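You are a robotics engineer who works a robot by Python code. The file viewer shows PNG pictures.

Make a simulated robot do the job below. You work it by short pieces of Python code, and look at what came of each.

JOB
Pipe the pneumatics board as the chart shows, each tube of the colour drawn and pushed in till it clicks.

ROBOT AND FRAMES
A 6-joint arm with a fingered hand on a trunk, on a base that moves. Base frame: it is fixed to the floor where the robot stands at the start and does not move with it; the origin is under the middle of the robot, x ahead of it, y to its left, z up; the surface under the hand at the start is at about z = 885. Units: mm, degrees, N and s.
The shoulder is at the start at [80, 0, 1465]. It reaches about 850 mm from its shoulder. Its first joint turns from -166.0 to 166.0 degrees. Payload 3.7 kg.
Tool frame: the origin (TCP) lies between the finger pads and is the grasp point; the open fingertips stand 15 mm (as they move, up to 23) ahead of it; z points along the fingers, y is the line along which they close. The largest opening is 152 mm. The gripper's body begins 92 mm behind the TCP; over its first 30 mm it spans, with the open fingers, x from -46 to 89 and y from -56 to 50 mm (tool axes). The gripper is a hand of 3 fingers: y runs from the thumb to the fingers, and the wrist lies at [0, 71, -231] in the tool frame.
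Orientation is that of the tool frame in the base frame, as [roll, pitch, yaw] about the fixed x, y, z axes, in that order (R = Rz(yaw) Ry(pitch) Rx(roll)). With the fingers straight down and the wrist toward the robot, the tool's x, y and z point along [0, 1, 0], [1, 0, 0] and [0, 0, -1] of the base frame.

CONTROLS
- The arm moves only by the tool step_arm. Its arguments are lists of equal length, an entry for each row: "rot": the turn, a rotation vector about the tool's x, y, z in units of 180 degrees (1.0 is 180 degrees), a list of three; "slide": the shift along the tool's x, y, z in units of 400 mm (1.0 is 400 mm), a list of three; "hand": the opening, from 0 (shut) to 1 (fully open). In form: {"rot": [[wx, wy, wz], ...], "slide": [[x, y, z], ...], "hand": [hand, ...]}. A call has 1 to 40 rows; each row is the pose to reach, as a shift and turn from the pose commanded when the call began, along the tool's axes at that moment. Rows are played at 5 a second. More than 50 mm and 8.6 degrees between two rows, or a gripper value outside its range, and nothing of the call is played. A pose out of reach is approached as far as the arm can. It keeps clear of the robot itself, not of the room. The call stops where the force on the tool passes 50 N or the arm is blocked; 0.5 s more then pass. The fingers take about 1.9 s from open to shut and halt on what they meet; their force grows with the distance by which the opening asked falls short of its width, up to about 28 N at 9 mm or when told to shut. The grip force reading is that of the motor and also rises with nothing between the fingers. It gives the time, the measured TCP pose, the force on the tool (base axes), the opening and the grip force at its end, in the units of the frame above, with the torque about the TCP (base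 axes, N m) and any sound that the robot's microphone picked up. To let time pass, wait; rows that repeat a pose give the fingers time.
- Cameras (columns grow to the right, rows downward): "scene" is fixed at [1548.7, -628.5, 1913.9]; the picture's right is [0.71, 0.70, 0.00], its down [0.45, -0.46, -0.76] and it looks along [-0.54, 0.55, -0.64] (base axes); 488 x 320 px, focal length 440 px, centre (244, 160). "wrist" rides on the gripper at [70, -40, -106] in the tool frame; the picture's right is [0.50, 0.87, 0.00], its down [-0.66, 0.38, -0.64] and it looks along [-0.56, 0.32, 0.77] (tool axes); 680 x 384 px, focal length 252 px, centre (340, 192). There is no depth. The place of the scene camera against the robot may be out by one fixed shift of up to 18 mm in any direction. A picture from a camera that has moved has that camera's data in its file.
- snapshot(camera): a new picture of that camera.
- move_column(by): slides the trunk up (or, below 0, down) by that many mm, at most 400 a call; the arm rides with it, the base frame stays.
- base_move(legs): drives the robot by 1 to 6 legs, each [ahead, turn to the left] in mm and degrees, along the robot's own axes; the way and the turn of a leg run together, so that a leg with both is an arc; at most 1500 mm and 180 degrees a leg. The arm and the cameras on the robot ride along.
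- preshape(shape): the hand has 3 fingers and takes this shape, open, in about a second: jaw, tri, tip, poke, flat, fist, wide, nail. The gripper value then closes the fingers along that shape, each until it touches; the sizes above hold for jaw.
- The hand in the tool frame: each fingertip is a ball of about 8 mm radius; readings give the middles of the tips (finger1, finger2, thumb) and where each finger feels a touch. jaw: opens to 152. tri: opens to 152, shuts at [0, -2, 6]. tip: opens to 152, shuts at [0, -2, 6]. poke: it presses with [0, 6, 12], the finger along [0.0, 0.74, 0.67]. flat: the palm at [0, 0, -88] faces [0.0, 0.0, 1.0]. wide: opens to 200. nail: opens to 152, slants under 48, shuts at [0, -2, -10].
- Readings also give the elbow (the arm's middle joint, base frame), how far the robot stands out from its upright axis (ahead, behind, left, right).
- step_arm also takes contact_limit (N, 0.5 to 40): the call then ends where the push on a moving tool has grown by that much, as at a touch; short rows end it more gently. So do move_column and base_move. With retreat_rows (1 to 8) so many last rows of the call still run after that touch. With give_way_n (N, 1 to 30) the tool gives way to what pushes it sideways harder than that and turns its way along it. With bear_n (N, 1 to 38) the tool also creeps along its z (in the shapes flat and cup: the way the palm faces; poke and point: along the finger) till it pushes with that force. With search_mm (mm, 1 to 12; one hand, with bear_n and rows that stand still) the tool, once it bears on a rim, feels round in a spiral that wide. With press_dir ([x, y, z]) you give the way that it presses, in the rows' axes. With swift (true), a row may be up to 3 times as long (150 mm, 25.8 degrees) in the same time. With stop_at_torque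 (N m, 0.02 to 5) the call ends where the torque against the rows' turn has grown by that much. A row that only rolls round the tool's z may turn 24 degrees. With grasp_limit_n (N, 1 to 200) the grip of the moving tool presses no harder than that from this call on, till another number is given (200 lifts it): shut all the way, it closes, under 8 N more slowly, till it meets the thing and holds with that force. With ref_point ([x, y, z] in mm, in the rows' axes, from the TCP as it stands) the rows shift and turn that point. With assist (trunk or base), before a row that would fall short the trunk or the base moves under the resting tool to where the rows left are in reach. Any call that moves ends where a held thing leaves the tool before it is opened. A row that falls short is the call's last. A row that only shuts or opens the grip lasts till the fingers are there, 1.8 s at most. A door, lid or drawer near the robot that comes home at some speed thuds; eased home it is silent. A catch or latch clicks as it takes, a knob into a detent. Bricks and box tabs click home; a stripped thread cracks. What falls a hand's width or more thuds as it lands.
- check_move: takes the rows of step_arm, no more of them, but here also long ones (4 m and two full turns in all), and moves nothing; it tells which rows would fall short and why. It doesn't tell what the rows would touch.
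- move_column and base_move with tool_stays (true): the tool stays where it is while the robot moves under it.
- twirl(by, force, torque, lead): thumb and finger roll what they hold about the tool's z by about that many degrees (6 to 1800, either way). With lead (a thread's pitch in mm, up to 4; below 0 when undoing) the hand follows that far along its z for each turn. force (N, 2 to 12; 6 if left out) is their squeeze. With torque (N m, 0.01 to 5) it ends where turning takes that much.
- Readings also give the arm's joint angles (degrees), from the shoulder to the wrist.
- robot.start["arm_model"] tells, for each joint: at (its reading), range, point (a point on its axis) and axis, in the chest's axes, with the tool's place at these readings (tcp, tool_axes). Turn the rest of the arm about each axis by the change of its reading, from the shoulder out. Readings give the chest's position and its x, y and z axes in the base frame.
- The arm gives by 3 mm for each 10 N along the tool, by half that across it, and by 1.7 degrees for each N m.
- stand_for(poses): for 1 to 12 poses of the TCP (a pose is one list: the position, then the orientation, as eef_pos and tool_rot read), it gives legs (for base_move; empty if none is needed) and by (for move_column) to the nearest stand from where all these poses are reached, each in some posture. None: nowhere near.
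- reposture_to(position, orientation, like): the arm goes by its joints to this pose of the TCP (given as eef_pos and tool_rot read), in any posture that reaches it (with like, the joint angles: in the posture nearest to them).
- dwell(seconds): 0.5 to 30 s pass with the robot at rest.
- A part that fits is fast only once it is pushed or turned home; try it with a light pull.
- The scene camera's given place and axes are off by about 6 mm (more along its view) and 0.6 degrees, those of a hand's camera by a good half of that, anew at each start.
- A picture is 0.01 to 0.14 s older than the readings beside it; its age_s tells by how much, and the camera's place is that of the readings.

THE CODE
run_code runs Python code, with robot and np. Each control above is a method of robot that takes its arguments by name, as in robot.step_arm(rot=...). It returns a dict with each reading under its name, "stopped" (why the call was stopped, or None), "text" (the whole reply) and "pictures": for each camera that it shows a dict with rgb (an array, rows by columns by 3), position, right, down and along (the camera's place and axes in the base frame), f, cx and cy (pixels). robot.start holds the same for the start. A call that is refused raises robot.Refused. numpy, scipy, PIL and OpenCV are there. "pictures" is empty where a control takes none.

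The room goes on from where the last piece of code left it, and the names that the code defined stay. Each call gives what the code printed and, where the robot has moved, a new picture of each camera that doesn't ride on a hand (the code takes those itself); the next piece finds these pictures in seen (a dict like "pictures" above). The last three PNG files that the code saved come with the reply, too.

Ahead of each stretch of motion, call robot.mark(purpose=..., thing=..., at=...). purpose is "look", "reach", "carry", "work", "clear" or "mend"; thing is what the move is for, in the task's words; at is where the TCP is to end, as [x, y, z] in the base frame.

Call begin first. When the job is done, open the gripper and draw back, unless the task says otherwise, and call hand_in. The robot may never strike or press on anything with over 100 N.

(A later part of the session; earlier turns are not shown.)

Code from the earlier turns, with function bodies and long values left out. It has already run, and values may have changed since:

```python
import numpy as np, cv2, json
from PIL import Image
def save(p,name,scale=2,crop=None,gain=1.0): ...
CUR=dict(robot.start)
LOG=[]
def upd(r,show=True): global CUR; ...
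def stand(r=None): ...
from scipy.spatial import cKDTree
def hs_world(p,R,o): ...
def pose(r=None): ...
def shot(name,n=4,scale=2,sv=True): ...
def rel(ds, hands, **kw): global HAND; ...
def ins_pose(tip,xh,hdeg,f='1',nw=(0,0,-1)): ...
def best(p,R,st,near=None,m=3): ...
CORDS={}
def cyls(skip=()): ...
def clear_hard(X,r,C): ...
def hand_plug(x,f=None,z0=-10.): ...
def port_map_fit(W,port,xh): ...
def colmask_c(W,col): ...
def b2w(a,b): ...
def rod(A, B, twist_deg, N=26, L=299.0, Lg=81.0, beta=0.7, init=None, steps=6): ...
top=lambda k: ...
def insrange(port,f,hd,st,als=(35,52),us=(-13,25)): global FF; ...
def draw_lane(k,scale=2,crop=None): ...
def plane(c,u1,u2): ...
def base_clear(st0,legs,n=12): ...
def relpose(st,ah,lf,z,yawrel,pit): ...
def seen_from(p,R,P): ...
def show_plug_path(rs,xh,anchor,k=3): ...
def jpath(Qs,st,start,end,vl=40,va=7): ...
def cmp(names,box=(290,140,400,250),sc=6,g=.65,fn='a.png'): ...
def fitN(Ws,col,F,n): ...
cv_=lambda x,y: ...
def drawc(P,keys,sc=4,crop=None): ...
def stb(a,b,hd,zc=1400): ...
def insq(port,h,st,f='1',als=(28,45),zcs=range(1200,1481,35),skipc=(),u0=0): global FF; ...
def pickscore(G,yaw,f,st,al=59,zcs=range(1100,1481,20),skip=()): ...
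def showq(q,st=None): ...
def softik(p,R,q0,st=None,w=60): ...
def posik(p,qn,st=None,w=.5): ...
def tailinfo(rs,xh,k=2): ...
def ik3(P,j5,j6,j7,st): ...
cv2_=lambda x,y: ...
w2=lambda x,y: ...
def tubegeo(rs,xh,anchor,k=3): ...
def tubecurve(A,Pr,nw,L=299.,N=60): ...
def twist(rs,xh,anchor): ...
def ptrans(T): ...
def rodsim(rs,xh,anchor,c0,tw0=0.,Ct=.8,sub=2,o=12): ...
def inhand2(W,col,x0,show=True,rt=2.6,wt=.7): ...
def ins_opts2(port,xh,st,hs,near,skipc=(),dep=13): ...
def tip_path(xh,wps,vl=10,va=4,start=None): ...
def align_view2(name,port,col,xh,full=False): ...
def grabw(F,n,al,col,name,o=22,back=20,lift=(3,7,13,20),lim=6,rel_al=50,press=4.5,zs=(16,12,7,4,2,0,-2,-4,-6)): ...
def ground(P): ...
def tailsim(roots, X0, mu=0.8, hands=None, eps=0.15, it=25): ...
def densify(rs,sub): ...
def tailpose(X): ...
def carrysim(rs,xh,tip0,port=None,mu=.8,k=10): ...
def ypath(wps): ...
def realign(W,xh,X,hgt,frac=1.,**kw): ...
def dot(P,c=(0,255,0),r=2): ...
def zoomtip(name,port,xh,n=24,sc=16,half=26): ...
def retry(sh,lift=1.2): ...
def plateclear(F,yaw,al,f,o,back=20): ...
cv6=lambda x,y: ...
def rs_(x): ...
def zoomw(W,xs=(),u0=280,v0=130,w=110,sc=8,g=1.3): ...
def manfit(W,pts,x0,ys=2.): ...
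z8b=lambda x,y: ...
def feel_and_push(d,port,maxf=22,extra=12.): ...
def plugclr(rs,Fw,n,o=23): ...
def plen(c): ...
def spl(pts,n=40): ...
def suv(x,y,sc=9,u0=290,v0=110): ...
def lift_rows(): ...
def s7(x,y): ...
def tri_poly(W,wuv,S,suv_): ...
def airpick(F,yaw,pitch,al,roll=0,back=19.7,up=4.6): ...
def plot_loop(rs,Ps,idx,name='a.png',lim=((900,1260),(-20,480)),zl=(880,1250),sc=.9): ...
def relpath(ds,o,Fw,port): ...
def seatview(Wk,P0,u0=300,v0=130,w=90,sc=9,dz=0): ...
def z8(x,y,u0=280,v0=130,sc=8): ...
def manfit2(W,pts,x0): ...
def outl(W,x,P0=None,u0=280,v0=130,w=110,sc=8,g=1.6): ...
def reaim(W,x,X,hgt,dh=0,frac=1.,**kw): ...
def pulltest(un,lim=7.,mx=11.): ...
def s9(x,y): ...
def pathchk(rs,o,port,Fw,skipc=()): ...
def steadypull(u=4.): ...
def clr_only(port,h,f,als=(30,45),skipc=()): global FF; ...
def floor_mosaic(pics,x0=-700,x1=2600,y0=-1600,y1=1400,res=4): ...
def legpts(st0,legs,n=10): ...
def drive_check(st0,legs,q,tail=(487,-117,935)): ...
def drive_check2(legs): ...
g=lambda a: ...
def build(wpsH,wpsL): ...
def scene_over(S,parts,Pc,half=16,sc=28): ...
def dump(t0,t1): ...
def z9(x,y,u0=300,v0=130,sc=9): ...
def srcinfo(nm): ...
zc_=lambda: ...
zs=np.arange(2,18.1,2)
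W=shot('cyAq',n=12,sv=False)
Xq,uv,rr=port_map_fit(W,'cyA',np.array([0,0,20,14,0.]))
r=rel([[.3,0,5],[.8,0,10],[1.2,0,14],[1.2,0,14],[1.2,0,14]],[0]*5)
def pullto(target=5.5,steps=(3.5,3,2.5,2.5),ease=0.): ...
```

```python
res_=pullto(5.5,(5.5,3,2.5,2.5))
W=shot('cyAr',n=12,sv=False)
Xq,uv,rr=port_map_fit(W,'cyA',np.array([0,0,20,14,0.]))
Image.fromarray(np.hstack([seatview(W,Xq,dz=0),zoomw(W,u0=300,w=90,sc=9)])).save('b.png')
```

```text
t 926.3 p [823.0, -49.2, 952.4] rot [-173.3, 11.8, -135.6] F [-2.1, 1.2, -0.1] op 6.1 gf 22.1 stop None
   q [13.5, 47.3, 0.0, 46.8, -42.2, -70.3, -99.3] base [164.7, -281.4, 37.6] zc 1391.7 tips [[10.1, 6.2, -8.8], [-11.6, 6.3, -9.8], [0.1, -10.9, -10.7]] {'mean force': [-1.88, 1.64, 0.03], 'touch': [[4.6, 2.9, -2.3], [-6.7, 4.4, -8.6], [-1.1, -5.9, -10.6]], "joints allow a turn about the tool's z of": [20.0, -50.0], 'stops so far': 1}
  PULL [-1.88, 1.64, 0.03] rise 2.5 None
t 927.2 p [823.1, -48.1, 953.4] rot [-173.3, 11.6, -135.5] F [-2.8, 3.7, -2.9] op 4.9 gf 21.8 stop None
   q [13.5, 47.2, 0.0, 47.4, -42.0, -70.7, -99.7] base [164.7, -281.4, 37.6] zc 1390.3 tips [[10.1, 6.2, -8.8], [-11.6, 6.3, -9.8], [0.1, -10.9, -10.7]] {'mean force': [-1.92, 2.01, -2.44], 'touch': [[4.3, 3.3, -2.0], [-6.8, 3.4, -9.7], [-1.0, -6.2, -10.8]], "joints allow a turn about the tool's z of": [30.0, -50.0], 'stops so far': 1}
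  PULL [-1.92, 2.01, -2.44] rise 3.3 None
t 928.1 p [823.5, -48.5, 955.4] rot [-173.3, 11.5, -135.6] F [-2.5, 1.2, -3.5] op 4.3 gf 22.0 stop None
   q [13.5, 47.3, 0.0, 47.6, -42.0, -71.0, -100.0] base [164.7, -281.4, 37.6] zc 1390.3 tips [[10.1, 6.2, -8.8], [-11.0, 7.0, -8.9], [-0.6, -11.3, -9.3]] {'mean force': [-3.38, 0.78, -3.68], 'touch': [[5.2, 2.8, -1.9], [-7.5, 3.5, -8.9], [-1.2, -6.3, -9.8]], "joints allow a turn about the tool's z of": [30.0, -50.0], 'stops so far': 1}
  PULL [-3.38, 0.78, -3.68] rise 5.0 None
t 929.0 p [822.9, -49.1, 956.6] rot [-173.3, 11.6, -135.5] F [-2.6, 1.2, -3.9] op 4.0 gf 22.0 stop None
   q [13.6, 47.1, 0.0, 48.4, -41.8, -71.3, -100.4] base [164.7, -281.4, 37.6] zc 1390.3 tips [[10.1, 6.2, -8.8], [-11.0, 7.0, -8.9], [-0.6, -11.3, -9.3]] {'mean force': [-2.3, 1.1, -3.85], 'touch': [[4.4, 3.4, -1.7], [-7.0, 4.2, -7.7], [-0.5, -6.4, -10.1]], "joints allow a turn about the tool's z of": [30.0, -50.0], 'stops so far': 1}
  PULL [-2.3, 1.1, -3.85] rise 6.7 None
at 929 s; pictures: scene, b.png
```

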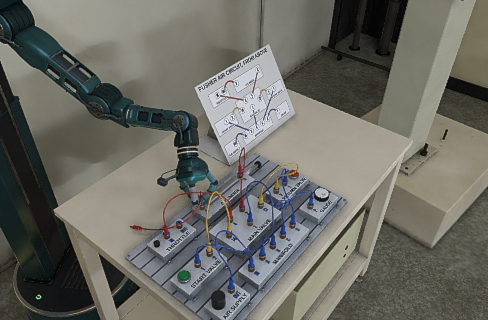

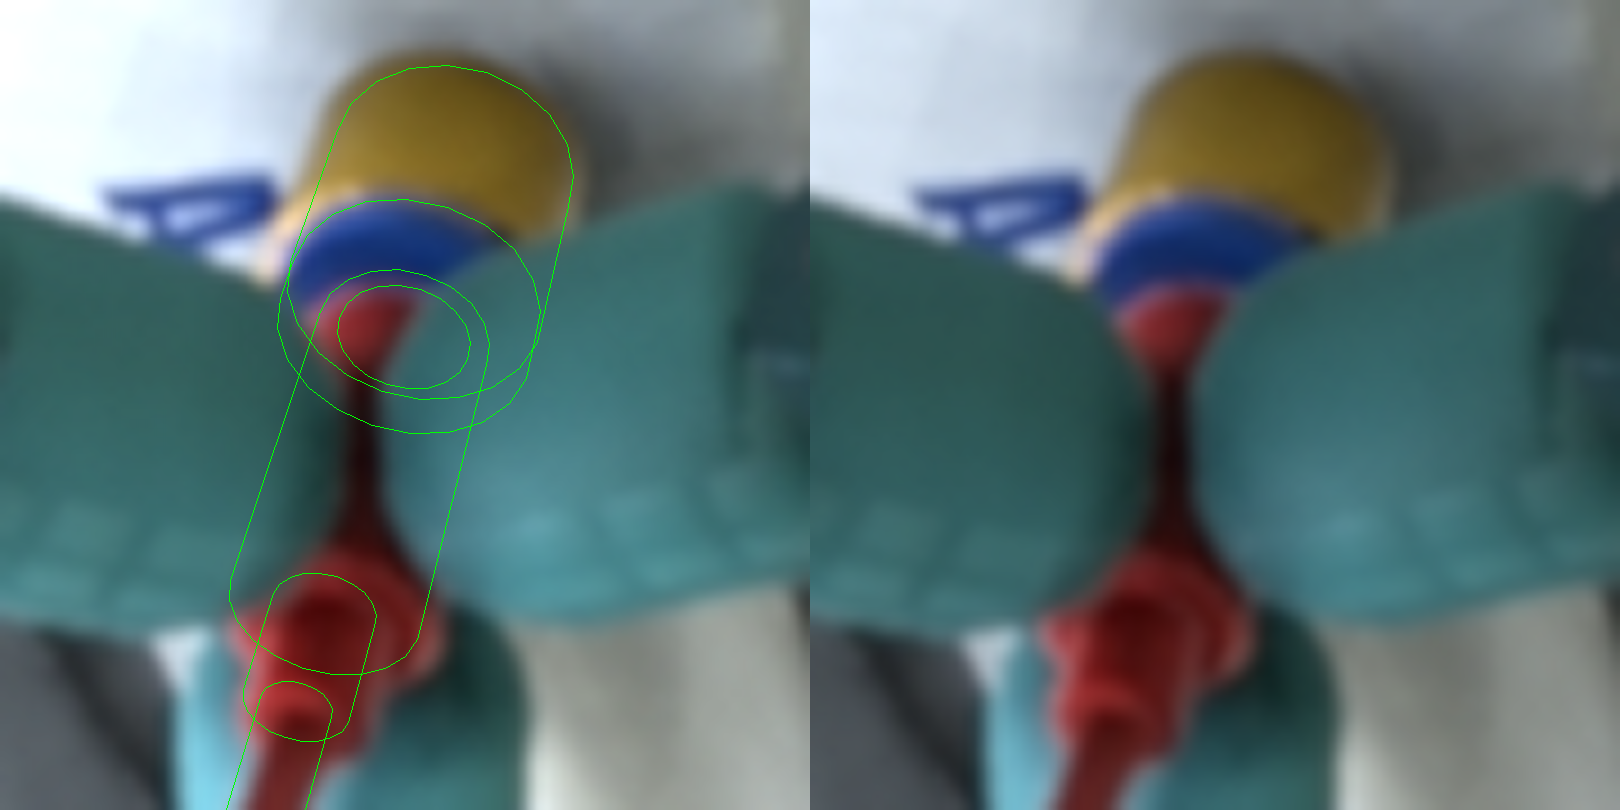

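```python
for i,r_ in enumerate(LOG):
    if r_.get('heard')=='snap':
        print('-----')
        for j in range(i,min(i+7,len(LOG))):
            q=LOG[j]
            print(j,q['clock'],q['eef_pos'],'F',q['ft_force'],'mean',q.get('mean force'),'M',q['moment'],'gf',q['gripper_force'],'op',q['opening'],q.get('heard') or '',(q['stopped'] or '')[:50])
            if q['gripper_force']<3: break
```

```text
[2.25, 0.81, 0.17] M [0.04, -0.03, 0.01] gf 15.4 op 8.0  
130 287.6 [1074.5, -5.8, 961.5] F [1.9, 0.4, 0.6] mean [1.49, -0.3, -0.19] M [-0.01, -0.03, 0.0] gf 15.6 op 6.3  
131 290.5 [1075.4, -6.4, 950.3] F [2.7, -0.4, -0.7] mean [2.17, -0.63, 0.02] M [-0.07, -0.05, -0.03] gf 22.0 op 8.6  
132 291.6 [1074.9, -6.9, 952.5] F [4.3, 0.4, -8.0] mean [4.01, 0.62, -7.97] M [-0.06, -0.08, -0.03] gf 21.8 op 7.2  
133 294.0 [1131.6, -28.7, 993.4] F [0.2, -0.1, -0.4] mean None M [-0.04, -0.01, 0.01] gf 0.1 op 24.8  
-----
145 321.9 [975.4, -197.0, 949.4] F [-1.3, -0.7, 14.0] mean None M [0.03, -0.02, 0.04] gf 20.2 op 10.3 snap 
146 323.0 [975.1, -196.1, 949.7] F [1.3, -0.5, -4.7] mean None M [-0.01, -0.03, 0.0] gf 20.0 op 9.4  
147 326.1 [1001.9, -208.1, 1004.7] F [-0.4, 1.2, 0.4] mean None M [0.03, 0.04, 0.03] gf 0.2 op 20.5  
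-----
162 370.7 [1086.7, -105.2, 950.0] F [-0.7, -0.4, 11.9] mean None M [-0.01, -0.07, 0.02] gf 20.6 op 10.4 snap 
163 371.8 [1086.5, -106.7, 951.7] F [1.4, 0.3, -0.9] mean None M [-0.03, -0.05, 0.03] gf 14.0 op 9.7  
164 373.1 [1087.6, -105.4, 953.2] F [3.0, 0.4, -7.7] mean [2.12, -0.05, -7.71] M [-0.07, -0.1, -0.01] gf 19.7 op 9.0  
165 376.2 [1137.2, -115.2, 999.5] F [0.1, -0.1, -0.3] mean None M [-0.01, 0.0, 0.04] gf 0.0 op 22.1  
-----
179 412.1 [1079.7, -54.2, 949.9] F [-1.4, -2.1, 17.6] mean None M [-0.01, -0.01, 0.0] gf 19.3 op 6.6 snap 
180 413.1 [1079.5, -54.7, 949.8] F [0.1, 0.0, 2.4] mean None M [0.03, 0.01, -0.02] gf 20.0 op 5.4  
181 414.4 [1078.6, -53.5, 952.2] F [0.8, -2.0, -7.7] mean [0.51, -0.78, -8.46] M [0.02, -0.01, -0.01] gf 19.7 op 4.8  
182 417.7 [1106.0, -73.0, 992.5] F [-0.6, 0.5, 0.0] mean None M [0.02, 0.03, 0.03] gf 0.0 op 21.2  
-----
193 440.6 [1092.5, -186.9, 948.6] F [0.3, 0.3, 11.3] mean None M [0.07, -0.01, 0.04] gf 19.8 op 10.6 snap 
194 441.7 [1092.0, -187.2, 949.3] F [-0.7, 1.8, -1.5] mean None M [0.0, 0.01, 0.02] gf 20.2 op 9.3  
195 443.0 [1092.7, -186.7, 950.2] F [0.4, -0.8, -6.9] mean [-0.89, -0.52, -6.78] M [0.01, 0.02, 0.01] gf 19.6 op 8.6  
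196 444.9 [1075.1, -213.2, 1009.6] F [-0.7, -0.1, -0.2] mean None M [0.01, 0.02, -0.01] gf 0.0 op 22.6  
-----
212 496.4 [806.4, 136.7, 950.8] F [-0.7, -0.6, 10.1] mean None M [0.02, -0.03, 0.02] gf 20.3 op 12.3 snap 
213 497.6 [806.5, 136.7, 951.1] F [0.6, 0.8, 0.5] mean None M [0.03, -0.02, 0.01] gf 13.9 op 11.9  
214 498.9 [806.0, 135.1, 953.9] F [1.6, -0.4, -8.7] mean [0.14, -0.03, -8.64] M [-0.01, -0.01, -0.01] gf 19.9 op 10.9  
215 501.1 [880.9, 162.9, 1012.9] F [0.7, 0.4, -0.8] mean None M [0.01, -0.02, 0.01] gf 0.1 op 21.4  
-----
230 540.2 [916.2, 33.5, 965.1] F [-0.1, -0.3, 10.5] mean None M [-0.03, -0.01, 0.02] gf 20.2 op 3.1 snap 
231 541.1 [917.0, 34.6, 965.0] F [-1.1, 1.2, 0.7] mean None M [-0.02, 0.03, 0.05] gf 14.0 op 2.0  
232 542.2 [916.3, 33.7, 967.4] F [1.1, 1.4, -6.5] mean [0.36, 1.66, -6.17] M [0.0, 0.01, 0.0] gf 20.1 op 0.1  
233 544.2 [949.5, 122.7, 1001.6] F [1.1, 0.2, -0.7] mean None M [0.02, 0.0, -0.02] gf 0.0 op 22.7  
-----
254 587.5 [936.6, 165.4, 951.2] F [0.9, 1.4, 11.9] mean None M [-0.04, -0.05, 0.01] gf 20.3 op 11.0 snap 
255 588.6 [936.7, 165.5, 951.7] F [-2.0, 1.1, -1.9] mean None M [-0.03, -0.01, 0.01] gf 20.0 op 10.0  
256 589.9 [936.7, 165.9, 954.1] F [-0.5, 0.9, -7.4] mean [0.01, 1.51, -8.1] M [0.02, -0.01, 0.03] gf 20.1 op 9.2  
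257 592.2 [908.7, 213.3, 1024.0] F [-0.2, -0.1, 1.1] mean None M [0.02, -0.03, 0.02] gf 0.0 op 22.0  
-----
272 622.3 [947.0, 83.2, 951.1] F [0.6, 2.2, 12.5] mean None M [-0.05, 0.06, 0.0] gf 20.2 op 6.3 snap 
273 623.4 [947.1, 83.5, 951.3] F [1.6, 0.6, 4.0] mean None M [-0.01, -0.01, 0.01] gf 19.8 op 6.3  
274 624.7 [946.7, 83.8, 952.7] F [1.8, 1.1, -8.3] mean [2.5, 0.16, -7.74] M [-0.02, 0.03, -0.03] gf 20.0 op 4.9  
275 626.9 [1042.6, 137.1, 992.7] F [-0.3, 0.5, 0.1] mean None M [0.03, -0.02, 0.02] gf 0.1 op 22.0  
-----
290 667.9 [933.3, 211.6, 950.4] F [1.2, 0.1, 16.6] mean None M [0.02, 0.04, 0.0] gf 19.8 op 11.5 snap 
291 669.0 [933.9, 212.0, 952.0] F [-0.9, 2.6, -3.9] mean None M [0.03, 0.06, -0.02] gf 20.3 op 11.0  
292 670.3 [933.9, 211.8, 952.1] F [0.3, 1.5, -7.5] mean [0.16, 1.68, -6.56] M [0.06, -0.02, 0.02] gf 19.6 op 10.9  
293 672.4 [896.3, 252.8, 1023.0] F [0.3, 0.2, -0.3] mean None M [-0.02, 0.01, 0.01] gf 0.1 op 21.5  
-----
310 710.9 [1070.6, 42.2, 949.1] F [5.9, 5.2, 16.3] mean None M [0.01, -0.01, -0.02] gf 22.3 op 9.7 snap 
311 711.5 [1072.2, 42.1, 949.8] F [3.2, 3.6, 0.3] mean None M [0.06, -0.01, 0.0] gf 21.4 op 8.9  
312 712.4 [1072.2, 42.2, 950.3] F [5.1, 3.5, 0.9] mean [3.83, 3.1, -0.08] M [0.02, -0.05, 0.0] gf 22.6 op 8.1  
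313 713.4 [1073.4, 44.8, 953.3] F [2.2, 2.9, -0.4] mean [2.28, 2.12, -2.33] M [0.02, -0.03, 0.03] gf 22.0 op 5.4  
314 715.2 [1108.0, 102.0, 992.9] F [-0.8, -0.2, 0.4] mean None M [0.01, 0.01, -0.01] gf 0.1 op 24.6  
-----
330 755.0 [1057.2, 190.0, 950.5] F [3.6, 1.9, 22.3] mean None M [0.04, -0.16, 0.0] gf 21.7 op 7.7 snap 
331 759.2 [1056.8, 189.5, 952.2] F [2.8, -0.7, -3.0] mean [3.14, -0.59, -3.26] M [0.03, -0.12, -0.03] gf 21.4 op 4.9  
332 761.7 [1132.5, 211.6, 999.5] F [-0.1, -0.2, -0.2] mean None M [-0.03, -0.01, 0.0] gf 0.0 op 25.2  
-----
347 790.5 [1065.9, 92.1, 947.0] F [4.5, 4.7, 14.8] mean None M [0.1, -0.12, -0.02] gf 22.5 op 8.1 snap 
348 791.5 [1065.8, 92.5, 949.4] F [1.8, 2.3, -2.5] mean [2.38, 1.87, -1.02] M [0.09, -0.06, -0.03] gf 22.0 op 5.8  
349 792.7 [1067.2, 93.0, 957.3] F [2.6, 3.1, -3.1] mean [2.63, 3.05, -2.18] M [0.1, -0.05, -0.03] gf 21.9 op 4.8  
350 793.8 [1068.0, 92.0, 966.0] F [0.5, -0.3, 0.1] mean None M [0.0, -0.03, -0.03] gf 10.2 op 4.8 pop 
351 795.2 [1067.9, 92.5, 966.1] F [-0.5, 0.9, 0.0] mean None M [-0.02, 0.03, -0.02] gf 14.1 op 4.9  
352 797.2 [1065.6, 93.1, 956.9] F [0.7, 0.7, -3.7] mean None M [-0.04, 0.03, -0.04] gf 20.0 op 5.0  stopped in row 7: the force on the tool changed by
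353 799.5 [1065.1, 92.4, 947.5] F [3.2, 3.1, 18.5] mean None M [0.04, -0.03, -0.02] gf 19.6 op 6.1 snap 
-----
353 799.5 [1065.1, 92.4, 947.5] F [3.2, 3.1, 18.5] mean None M [0.04, -0.03, -0.02] gf 19.6 op 6.1 snap 
354 800.4 [1066.5, 92.8, 949.8] F [0.5, 0.4, -1.4] mean None M [0.06, 0.01, 0.0] gf 16.3 op 4.6  
355 801.7 [1066.6, 92.3, 951.5] F [2.3, 1.7, -2.1] mean None M [0.05, -0.02, -0.01] gf 19.9 op 3.6  stopped in row 4: the force on the tool changed by
356 802.5 [1066.6, 92.4, 952.2] F [1.3, 1.9, -8.6] mean [2.07, 2.01, -9.34] M [0.06, 0.0, -0.02] gf 19.8 op 3.0  
357 804.5 [1145.6, 107.3, 990.7] F [0.1, 0.9, -0.2] mean None M [-0.02, -0.02, 0.0] gf 0.0 op 27.5  
-----
383 901.2 [821.6, -44.6, 948.0] F [-0.3, -0.9, 14.4] mean None M [-0.01, -0.02, 0.01] gf 20.4 op 10.0 snap 
384 902.4 [821.8, -44.6, 950.7] F [-4.2, 0.2, 0.2] mean [-4.58, 0.62, -0.02] M [0.02, 0.03, 0.0] gf 19.8 op 8.4  
385 903.3 [821.5, -46.7, 951.0] F [-3.3, 1.0, 0.3] mean [-3.38, 0.91, -0.45] M [0.06, 0.05, 0.06] gf 20.3 op 7.3  
386 904.2 [821.6, -45.5, 952.6] F [-3.1, 0.6, -2.1] mean [-3.48, 0.77, -2.88] M [0.03, 0.05, 0.02] gf 20.1 op 6.9  
387 905.1 [821.8, -46.3, 954.6] F [-3.4, 0.0, -1.8] mean [-3.52, 0.88, -2.66] M [0.02, 0.05, 0.04] gf 19.9 op 6.4  
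388 906.8 [825.2, -45.9, 964.0] F [-1.1, 0.9, 0.2] mean [-2.2, 0.62, -2.19] M [0.05, 0.0, 0.0] gf 15.5 op 6.3 pop 
389 908.1 [822.2, -46.6, 967.5] F [-0.8, 0.1, -0.3] mean None M [0.0, -0.03, 0.01] gf 13.7 op 5.1  
-----
396 924.0 [823.6, -48.9, 949.5] F [-4.1, 0.1, 19.6] mean None M [0.0, 0.13, -0.04] gf 22.1 op 10.0 snap 
397 925.1 [823.1, -47.5, 950.5] F [-0.9, 1.0, 2.0] mean [-2.14, 0.69, 2.5] M [0.0, 0.12, 0.0] gf 21.9 op 9.1  
398 926.3 [823.0, -49.2, 952.4] F [-2.1, 1.2, -0.1] mean [-1.88, 1.64, 0.03] M [-0.05, 0.12, 0.02] gf 22.1 op 6.1  
399 927.2 [823.1, -48.1, 953.4] F [-2.8, 3.7, -2.9] mean [-1.92, 2.01, -2.44] M [-0.03, 0.1, 0.03] gf 21.8 op 4.9  
400 928.1 [823.5, -48.5, 955.4] F [-2.5, 1.2, -3.5] mean [-3.38, 0.78, -3.68] M [-0.01, 0.08, -0.02] gf 22.0 op 4.3  
401 929.0 [822.9, -49.1, 956.6] F [-2.6, 1.2, -3.9] mean [-2.3, 1.1, -3.85] M [-0.01, 0.13, 0.01] gf 22.0 op 4.0
at 929 s; pictures: none, as the robot has not moved
```

```python
r=rel([[-.5,.2,2],[-1,.4,3.5],[-1,.4,3.5],[-1,.4,3.5]],[0]*4);print(r['mean force'],r.get('heard'))
W=shot('cyAs',n=12,sv=False)
Xq,uv,rr=port_map_fit(W,'cyA',np.array([0,0,20,14,0.]))
Image.fromarray(np.hstack([seatview(W,Xq,dz=0),zoomw(W,u0=300,w=90,sc=9)])).save('b.png')
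```

```text
t 930.2 p [822.6, -49.0, 966.7] rot [-173.1, 12.1, -135.4] F [-0.2, 0.0, 0.6] op 4.3 gf 15.5 stop None
   q [13.5, 46.9, 0.0, 50.5, -41.6, -72.5, -101.4] base [164.8, -281.3, 37.6] zc 1389.8 tips [[9.0, 5.0, -8.4], [-11.0, 7.0, -8.9], [0.9, -11.0, -9.8]] {'mean force': [0.05, -0.05, -0.21], 'touch': [[4.3, 3.4, -4.3], [-6.6, 3.2, -8.3], [-1.1, -5.5, -8.9]], "joints allow a turn about the tool's z of": [30.0, -50.0], 'heard': 'pop', 'stops so far': 1}
[0.05, -0.05, -0.21] pop
at 930 s; pictures: scene, b.png
```

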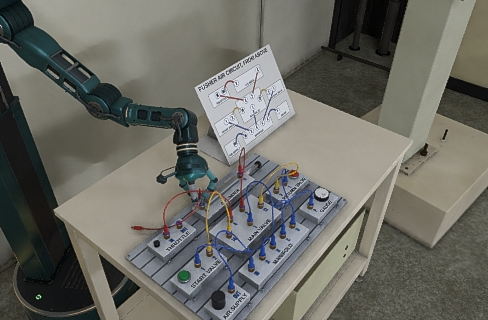

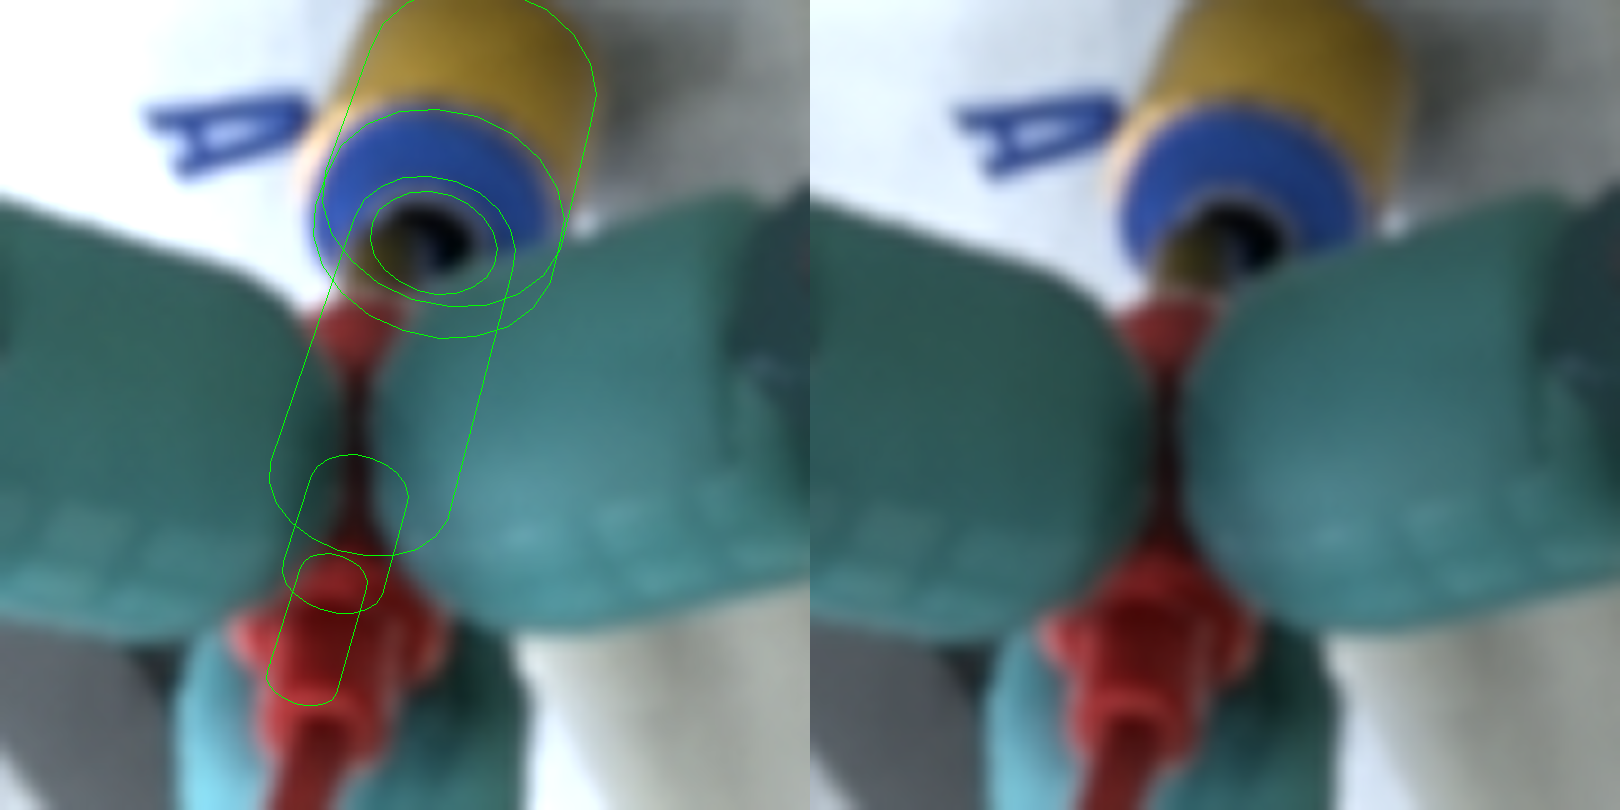

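```python
W=shot('cyAt',n=24,sv=False)
xe=manfit2(W,[(12,0,(342.8,156.7),.7),(-31,0,(334.2,209.7),.7)],np.array([0,0,21,5,0.]))
Xq,uv,rr=port_map_fit(W,'cyA',xe);print(Xq,uv)
Fh,nh=hand_plug(xe)
print('tip-port',W['tp']+W['tR']@(Fh+nh*12)-Xq,W['tR']@nh)
for t in W['r']['touch']: print(round(float(-(np.array(t)-Fh)@nh),1),round(float(np.linalg.norm(np.cross(np.array(t)-Fh,nh))),1))
Image.fromarray(np.hstack([outl(W,xe,Xq,u0=290,v0=130,w=110),zoomw(W,u0=290)])).save('b.png')
```

```text
[ 0.5  4.7 21.2  7.  -0.4] 2.8
[822.87338659 -47.59525738 941.71240362] [347.6758843  156.59313057]
tip-port [ 2.25850556 -1.19935181  1.26863427] [ 0.11662697  0.02402803 -0.99288476]
14.0 6.9
19.2 6.0
19.7 5.0
at 930 s; pictures: b.png
```

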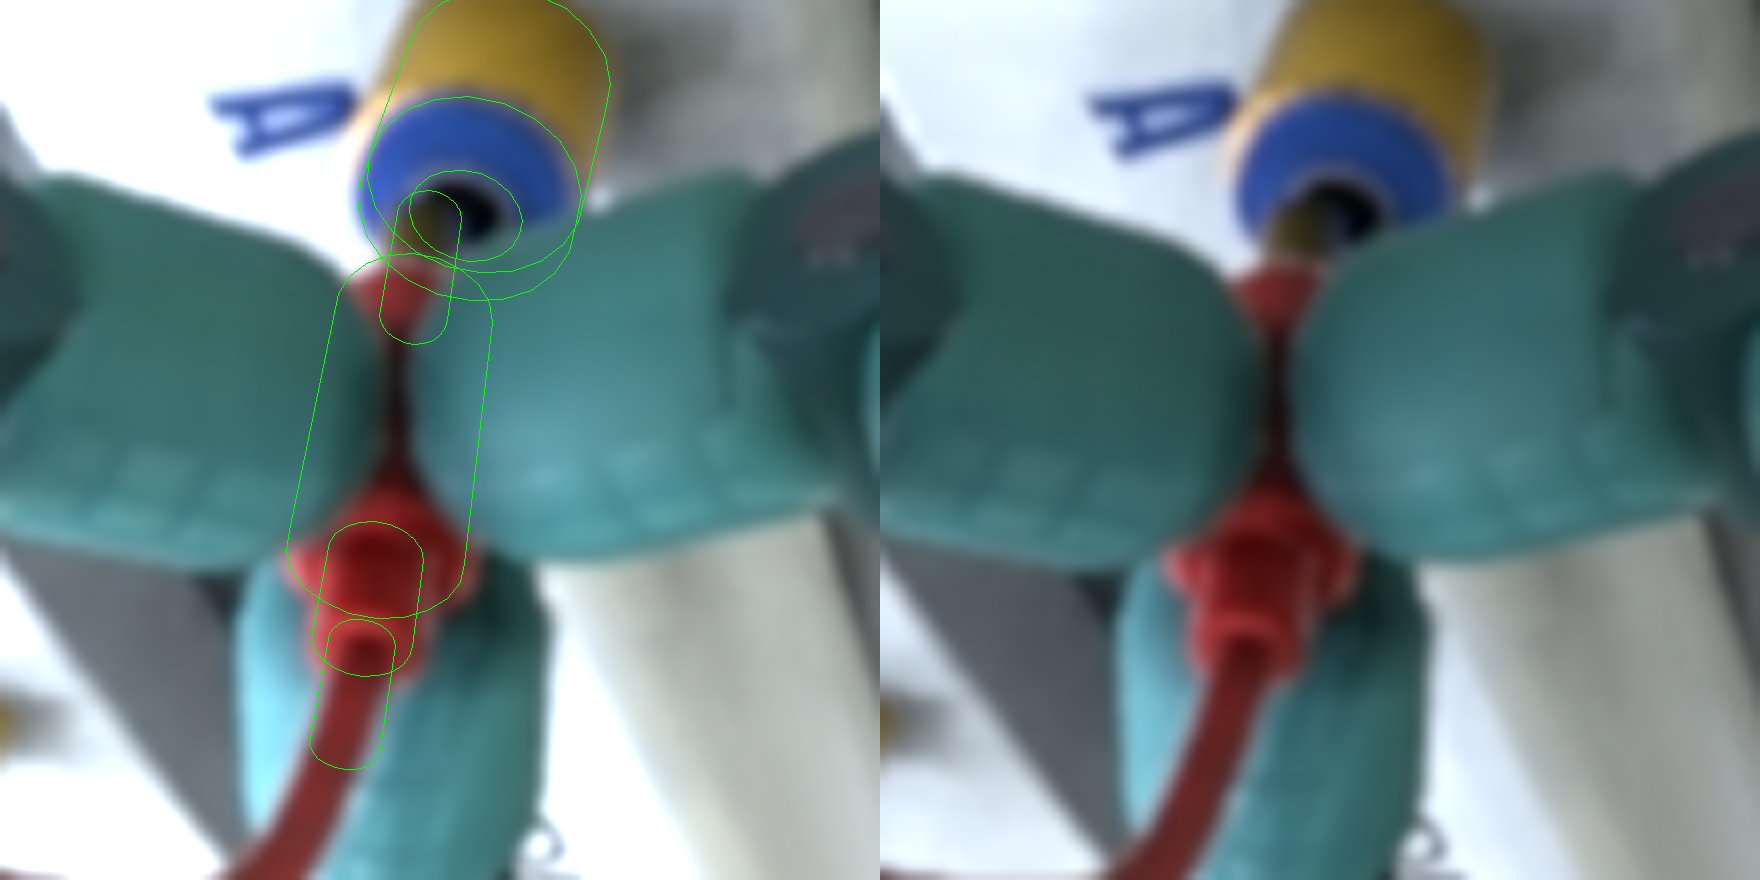

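```python
xe=manfit2(W,[(12,0,(342.6,156.9),.7),(-31,0,(335.0,209.9),.6),(-23.8,0,(337.3,200.6),.8)],xe)
Fh,nh=hand_plug(xe);print(W['tp']+W['tR']@(Fh+nh*12)-Xq,W['tR']@nh)
for zc in (1390,1360,1330,1300):
    st=(*stand()[:3],zc)
    for hh in (14,25):
        out=[]
        for dz in (8,-18):
            p_,R_=ins_pose(Xq+[0,0,dz],xe,hh);q=best(p_,R_,st);out.append(None if q is None else np.round(q).tolist())
        print(zc,hh,out)
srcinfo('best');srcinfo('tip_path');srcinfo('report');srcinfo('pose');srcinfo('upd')
```

```text
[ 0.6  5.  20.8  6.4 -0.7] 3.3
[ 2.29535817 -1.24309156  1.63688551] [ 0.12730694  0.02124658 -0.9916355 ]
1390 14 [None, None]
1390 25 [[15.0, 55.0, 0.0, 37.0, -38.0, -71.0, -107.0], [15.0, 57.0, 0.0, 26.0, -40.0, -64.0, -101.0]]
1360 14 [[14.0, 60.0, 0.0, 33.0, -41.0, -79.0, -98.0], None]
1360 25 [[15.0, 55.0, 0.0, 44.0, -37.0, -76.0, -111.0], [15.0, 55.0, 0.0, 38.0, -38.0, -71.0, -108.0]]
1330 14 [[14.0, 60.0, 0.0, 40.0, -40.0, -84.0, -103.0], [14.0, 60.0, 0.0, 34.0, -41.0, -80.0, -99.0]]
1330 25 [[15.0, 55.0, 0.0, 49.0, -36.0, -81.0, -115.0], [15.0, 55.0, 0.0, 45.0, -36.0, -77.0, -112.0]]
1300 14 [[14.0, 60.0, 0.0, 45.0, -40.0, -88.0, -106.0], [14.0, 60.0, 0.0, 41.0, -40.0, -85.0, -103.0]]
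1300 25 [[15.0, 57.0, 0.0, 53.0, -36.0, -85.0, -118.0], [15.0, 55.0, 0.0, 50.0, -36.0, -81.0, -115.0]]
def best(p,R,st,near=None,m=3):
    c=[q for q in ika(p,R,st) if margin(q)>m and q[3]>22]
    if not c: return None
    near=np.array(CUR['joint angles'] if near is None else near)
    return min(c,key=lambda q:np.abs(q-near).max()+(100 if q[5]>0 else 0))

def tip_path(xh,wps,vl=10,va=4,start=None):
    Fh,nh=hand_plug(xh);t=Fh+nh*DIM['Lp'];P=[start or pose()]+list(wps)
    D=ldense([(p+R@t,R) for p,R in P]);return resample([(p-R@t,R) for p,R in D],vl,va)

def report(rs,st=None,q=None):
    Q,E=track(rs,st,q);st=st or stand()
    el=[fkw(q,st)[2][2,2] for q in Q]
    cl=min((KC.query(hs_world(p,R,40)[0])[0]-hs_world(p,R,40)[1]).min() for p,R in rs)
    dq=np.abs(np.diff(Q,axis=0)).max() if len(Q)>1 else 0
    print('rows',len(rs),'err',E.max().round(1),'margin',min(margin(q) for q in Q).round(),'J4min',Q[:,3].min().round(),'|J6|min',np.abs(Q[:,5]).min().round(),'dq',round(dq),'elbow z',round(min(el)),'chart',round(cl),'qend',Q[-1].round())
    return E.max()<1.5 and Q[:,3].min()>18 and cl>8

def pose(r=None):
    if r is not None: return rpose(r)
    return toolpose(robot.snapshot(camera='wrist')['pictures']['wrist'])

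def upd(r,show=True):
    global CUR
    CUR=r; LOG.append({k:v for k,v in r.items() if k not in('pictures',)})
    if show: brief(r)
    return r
at 930 s; pictures: none, as the robot has not moved
```

```python
C=cyls(skip=('cyA',))
for hh in (8,14,20,26):
    for dz in (6,-12):
        p_,R_=ins_pose(Xq+[0,0,dz],xe,hh);X_,r_=hs_world(p_,R_,6);c=clear_hard(X_,r_,C)
        print(hh,dz,'hard',round(c.min(),1),{k:(round(float((cKDTree(v).query(X_)[0]-r_).min()),1),int((cKDTree(v).query(X_)[0]-r_).argmin())) for k,v in CORDS.items() if (cKDTree(v).query(X_)[0]-r_).min()<25})
p_,R_=pose();X_,r_=hs_world(p_,R_,6);print('now',{k:round(float((cKDTree(v).query(X_)[0]-r_).min()),1) for k,v in CORDS.items() if (cKDTree(v).query(X_)[0]-r_).min()<25})
save(W,'a.png',2)
```

```text
8 6 hard 34.1 {'R1': (-5.5, 6)}
8 -12 hard 17.1 {'R1': (-6.6, 8)}
14 6 hard 33.9 {'R1': (-3.3, 6)}
14 -12 hard 16.8 {'R1': (-7.6, 8)}
20 6 hard 33.8 {'R1': (-3.5, 6)}
20 -12 hard 16.7 {'R1': (-8.2, 8)}
26 6 hard 33.8 {'R1': (-2.6, 7)}
26 -12 hard 16.6 {'R1': (-9.3, 8)}
now {'R1': -5.1}
at 930 s; pictures: a.png
```

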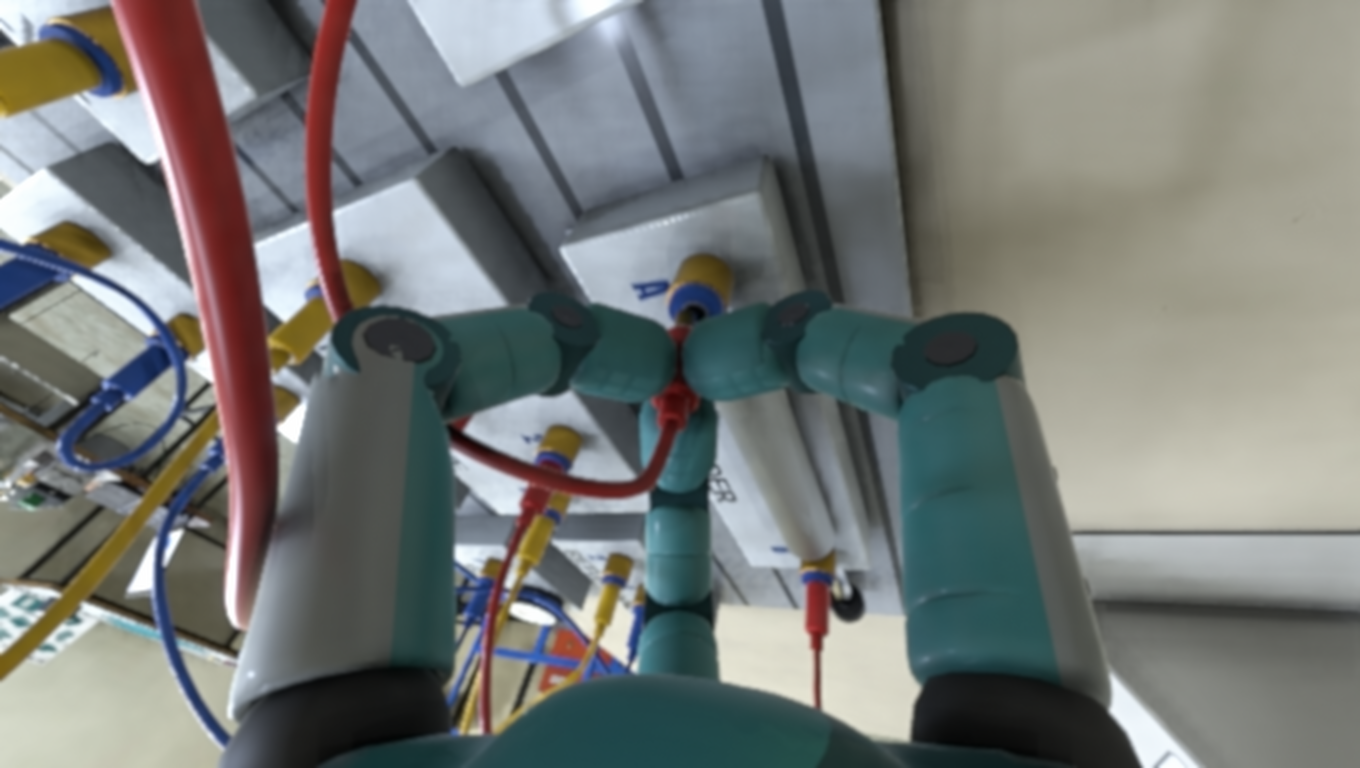

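```python
robot.mark(purpose='mend',thing='red tube end lifted clear of cylinder port A and set upright',at=[824,-47,972])
r=rel([[-1,.5,4],[-2,1,8]],[0,0])
r=upd(robot.move_column(by=-60,tool_stays=True))
W=shot('cyAu',n=12,sv=False)
Xq,uv,rr=port_map_fit(W,'cyA',xe);print(Xq,uv)
Fh,nh=hand_plug(xe);print(W['tp']+W['tR']@(Fh+nh*12)-Xq,W['tR']@nh)
r=reaim(W,xe,Xq,4.,dh=2)
W=shot('cyAv',n=24,sv=False)
Xq,uv,rr=port_map_fit(W,'cyA',xe);print(Xq,uv)
print(W['tp']+W['tR']@(Fh+nh*12)-Xq,W['tR']@nh)
Image.fromarray(np.hstack([outl(W,xe,Xq,u0=290,v0=130,w=110),zoomw(W,u0=290)])).save('b.png')
```

```text
t 931.0 p [820.8, -46.7, 973.0] rot [-173.1, 12.1, -135.4] F [0.5, 0.0, -0.4] op 4.3 gf 15.4 stop None
   q [13.2, 46.4, 0.0, 53.2, -41.3, -74.3, -102.7] base [164.7, -281.4, 37.6] zc 1389.9 tips [[9.0, 5.0, -8.4], [-11.0, 7.0, -8.9], [0.9, -11.0, -9.8]] {'touch': [[4.1, 2.6, -4.2], [-7.1, 3.8, -8.0], [-1.5, -5.8, -8.4]], "joints allow a turn about the tool's z of": [30.0, -50.0], 'stops so far': 1}
t 932.7 p [820.8, -46.8, 973.3] rot [-173.1, 12.1, -135.4] F [-0.4, -0.4, -0.7] op 4.3 gf 15.2 stop None
   q [13.3, 48.3, 0.0, 62.4, -39.8, -82.8, -110.0] base [164.7, -281.4, 37.6] zc 1331.2 tips [[9.0, 5.0, -8.4], [-11.0, 7.0, -8.9], [0.6, -10.6, -8.5]] {'touch': [[3.7, 3.4, -4.0], [-6.7, 3.2, -7.5], [-1.2, -6.7, -9.1]], 'stops so far': 1}
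[823.92951304 -47.41405608 942.45927764] [345.28243744 147.54286881]
[-0.2080412   0.49793951  8.82912108] [ 0.1280265   0.02133054 -0.99154106]
rows 4 err 0.0 margin 33.0 J4min 46.0 |J6|min 81.0 dq 6 elbow z 1140 chart 197 qend [  14.   56.    0.   46.  -37.  -81. -111.]
t 933.7 p [824.0, -49.0, 968.9] rot [-177.7, 6.0, -133.9] F [-0.6, -0.5, 0.4] op 4.3 gf 15.3 stop None
   q [14.4, 55.2, 0.0, 49.1, -36.7, -81.7, -112.7] base [164.7, -281.4, 37.6] zc 1331.2 tips [[9.0, 5.0, -8.4], [-11.0, 7.0, -8.9], [0.4, -11.1, -10.0]] {'touch': [[3.2, 2.6, -3.5], [-7.0, 2.1, -8.1], [-1.9, -5.3, -9.0]], "joints allow a turn about the tool's z of": [20.0, -50.0], 'stops so far': 1}
[824.19688913 -46.75492689 942.59990553] [342.84977658 154.50545181]
[-0.6925276  -1.07161727  4.26153409] [ 6.04380169e-05  1.03378089e-03 -9.99999185e-01]
at 934 s; pictures: scene, b.png
```

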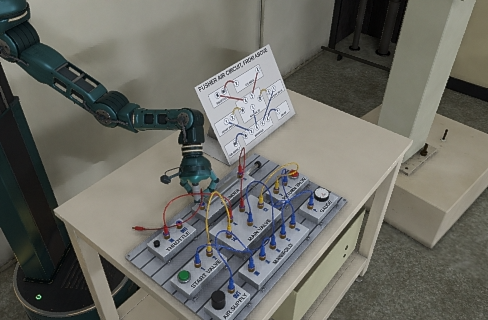

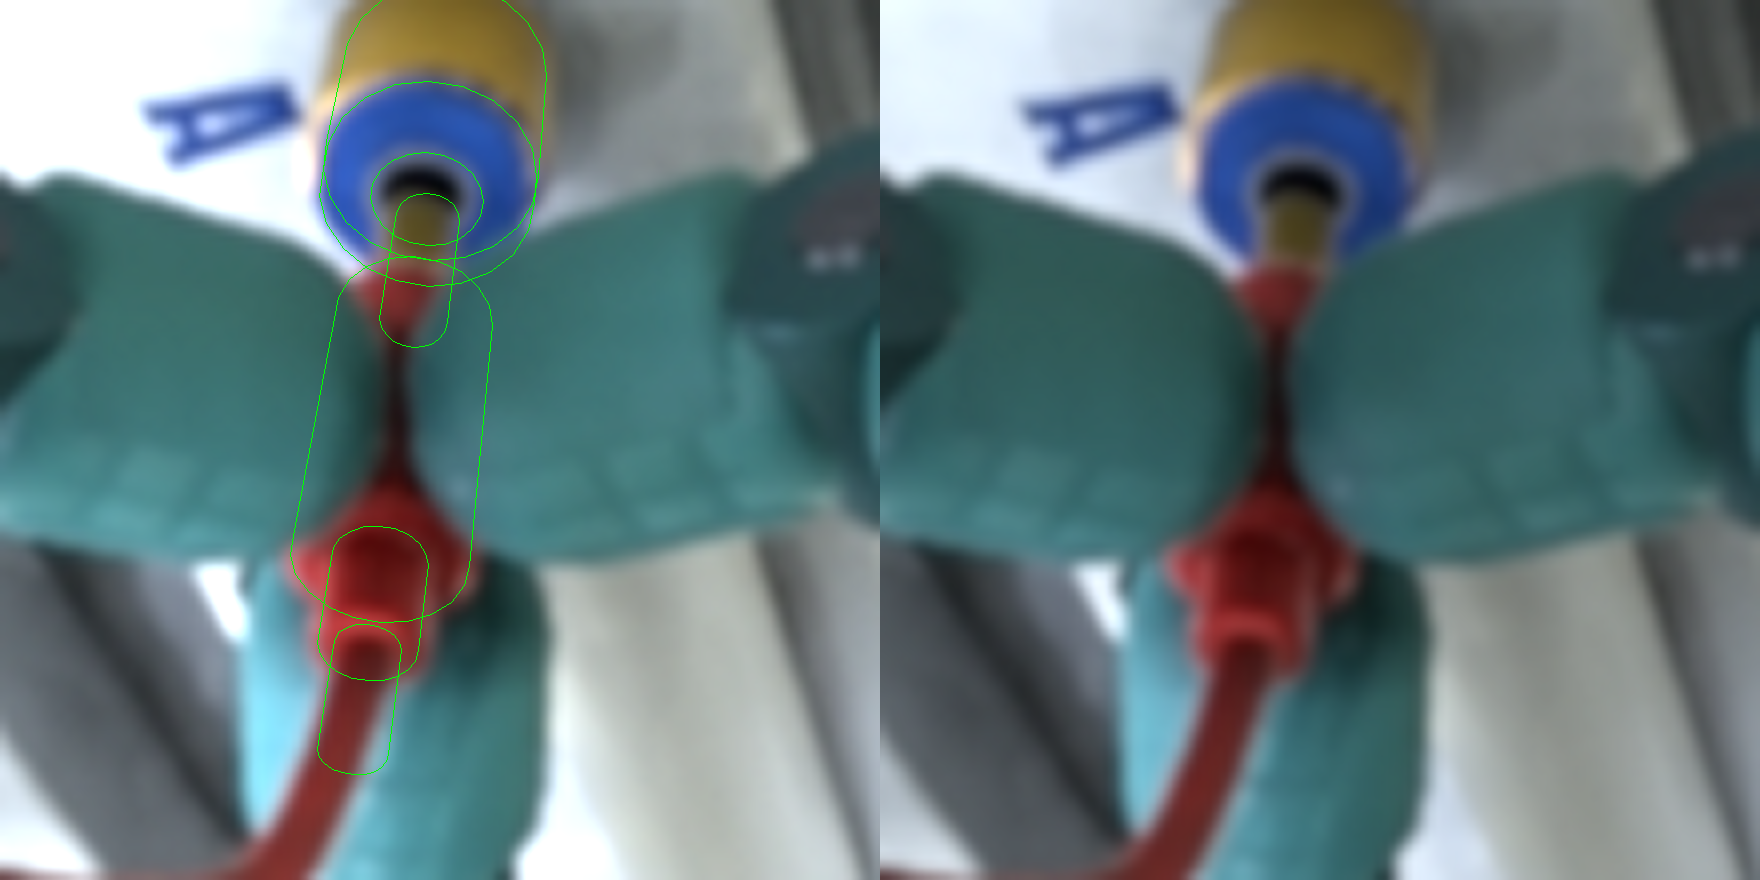

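```python
d=np.array([-.35,-.95,4.2])
robot.mark(purpose='mend',thing='red tube end pressed into cylinder port A again',at=(pose()[0]-[d[0],d[1],d[2]+12]).tolist())
zA=zc_()-d[2]
zs=[1,3,5,7,9,11,12.5,12.5,12.5]
r=rel([[-d[0],-d[1],-z] for z in zs],[0]*len(zs),contact_limit=6,grasp_limit_n=24)
print('depth',zA-zc_(),r['moment'])
W=shot('cyAw',n=12,sv=False)
Xq,uv,rr=port_map_fit(W,'cyA',xe)
Image.fromarray(np.hstack([seatview(W,Xq,dz=6),zoomw(W,u0=300,w=90,sc=9)])).save('b.png')
```

```text
t 935.5 p [823.4, -46.6, 966.3] rot [-177.3, 6.3, -133.9] F [0.2, 0.3, 0.7] op 4.3 gf 24.0 stop stopped in row 6: the force on the tool changed by as much as was asked; the commanded pose now lies on the row's line, as far along as the tool got
   q [14.3, 55.2, 0.0, 48.2, -36.9, -80.8, -111.9] base [164.8, -281.4, 37.6] zc 1331.2 tips [[9.0, 5.0, -8.4], [-11.0, 7.0, -8.9], [0.4, -11.1, -10.0]] {'touch': [[4.2, 3.0, -2.9], [-6.8, 3.5, -6.1], [-0.7, -5.4, -7.1]], "joints allow a turn about the tool's z of": [20.0, -50.0], 'stops so far': 1, 'stopped in row 6': "the force on the tool changed by as much as was asked; the commanded pose now lies on the row's line, as far along as the tool got"}
depth -0.6845589474783083 [0.0, -0.02, 0.01]
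at 935 s; pictures: scene, b.png
```

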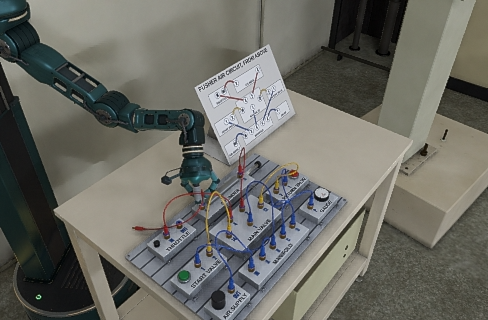

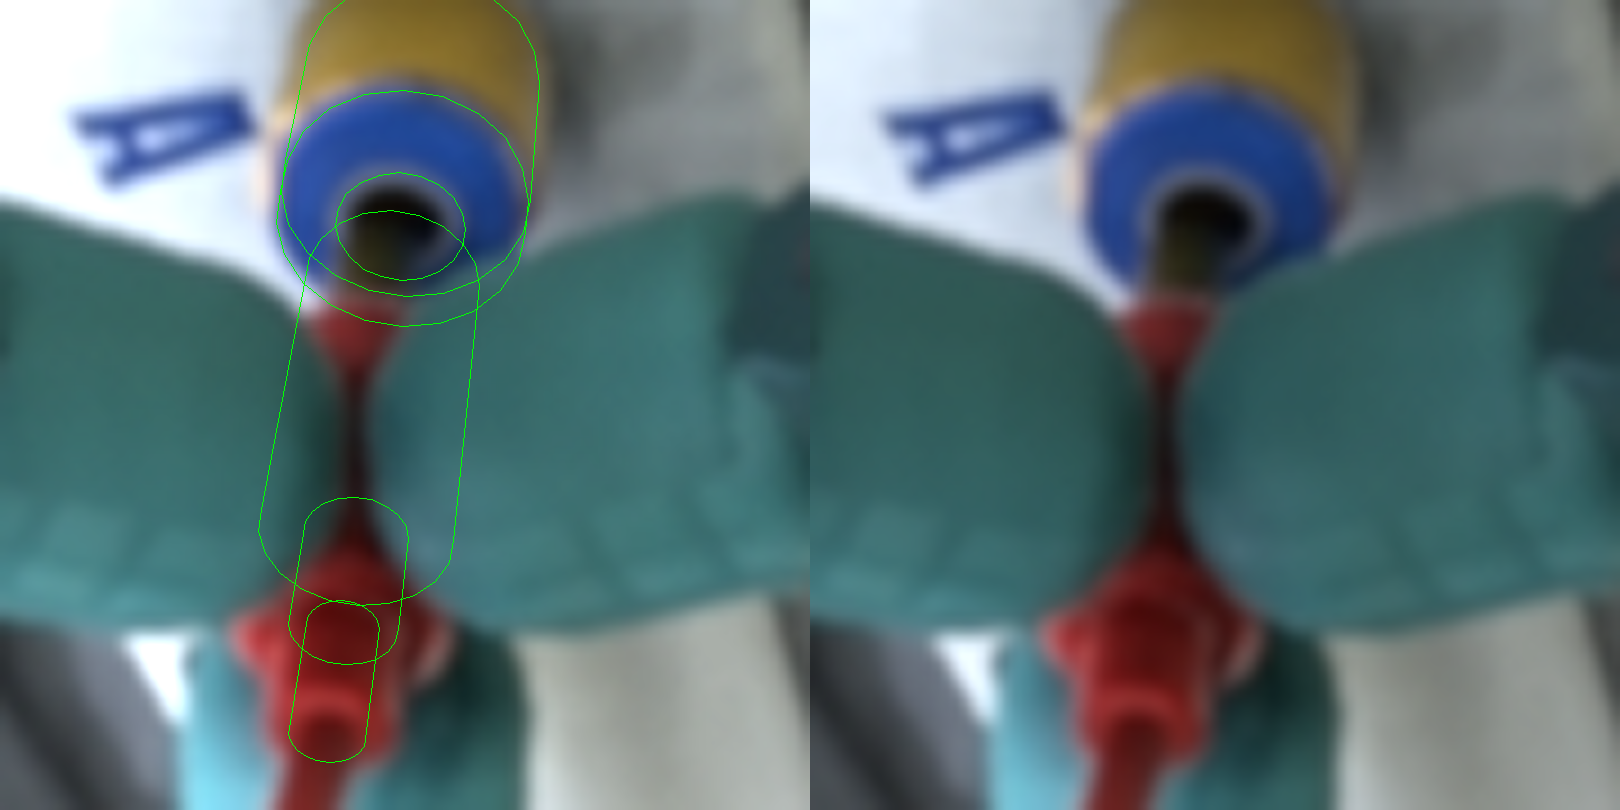

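```python
W,X3=zoomtip('cyAx','cyA',xe,n=40)
im=np.array(Image.open('a.png')).astype(np.float32)
Image.fromarray(np.clip((im/255)**.55*255,0,255).astype(np.uint8)).save('a.png')
print(W['tp']+W['tR']@(Fh+nh*12)-X3)
```

```text
[825.37448065 -46.62182886 941.80376101] 0.20587687710846347
[0.82220943 1.03524372 0.6350945 ]
at 935 s; pictures: a.png
```

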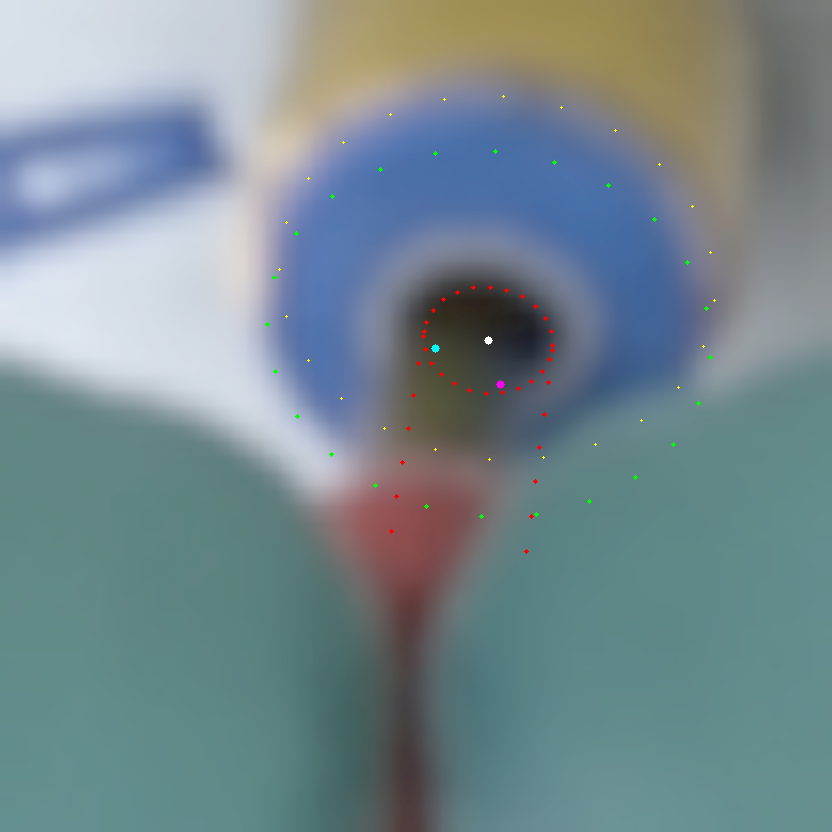

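```python
z0=pose()[0][2]
d_=retry((-1.4,-.8))
print(CUR['moment'])
W=shot('cyAy',n=12,sv=False)
Xq,uv,rr=port_map_fit(W,'cyA',xe)
Image.fromarray(np.hstack([seatview(W,Xq,dz=6),zoomw(W,u0=300,w=90,sc=9)])).save('b.png')
```

```text
t 937.9 p [822.0, -48.4, 958.9] rot [-177.3, 5.7, -133.9] F [0.1, 0.4, 0.6] op 4.4 gf 23.7 stop stopped in row 9: the force on the tool changed by as much as was asked; the commanded pose now lies on the row's line, as far along as the tool got
   q [14.3, 54.9, 0.0, 47.2, -37.1, -80.2, -111.5] base [164.8, -281.4, 37.6] zc 1331.1 tips [[9.0, 5.0, -8.4], [-11.0, 7.0, -8.9], [0.4, -11.1, -10.0]] {'touch': [[4.5, 2.8, -3.5], [-7.4, 2.7, -6.8], [-1.0, -6.4, -7.4]], "joints allow a turn about the tool's z of": [20.0, -50.0], 'stops so far': 1, 'stopped in row 9': "the force on the tool changed by as much as was asked; the commanded pose now lies on the row's line, as far along as the tool got"}
depth 7.0 None
[0.02, -0.01, -0.02]
at 938 s; pictures: scene, b.png
```

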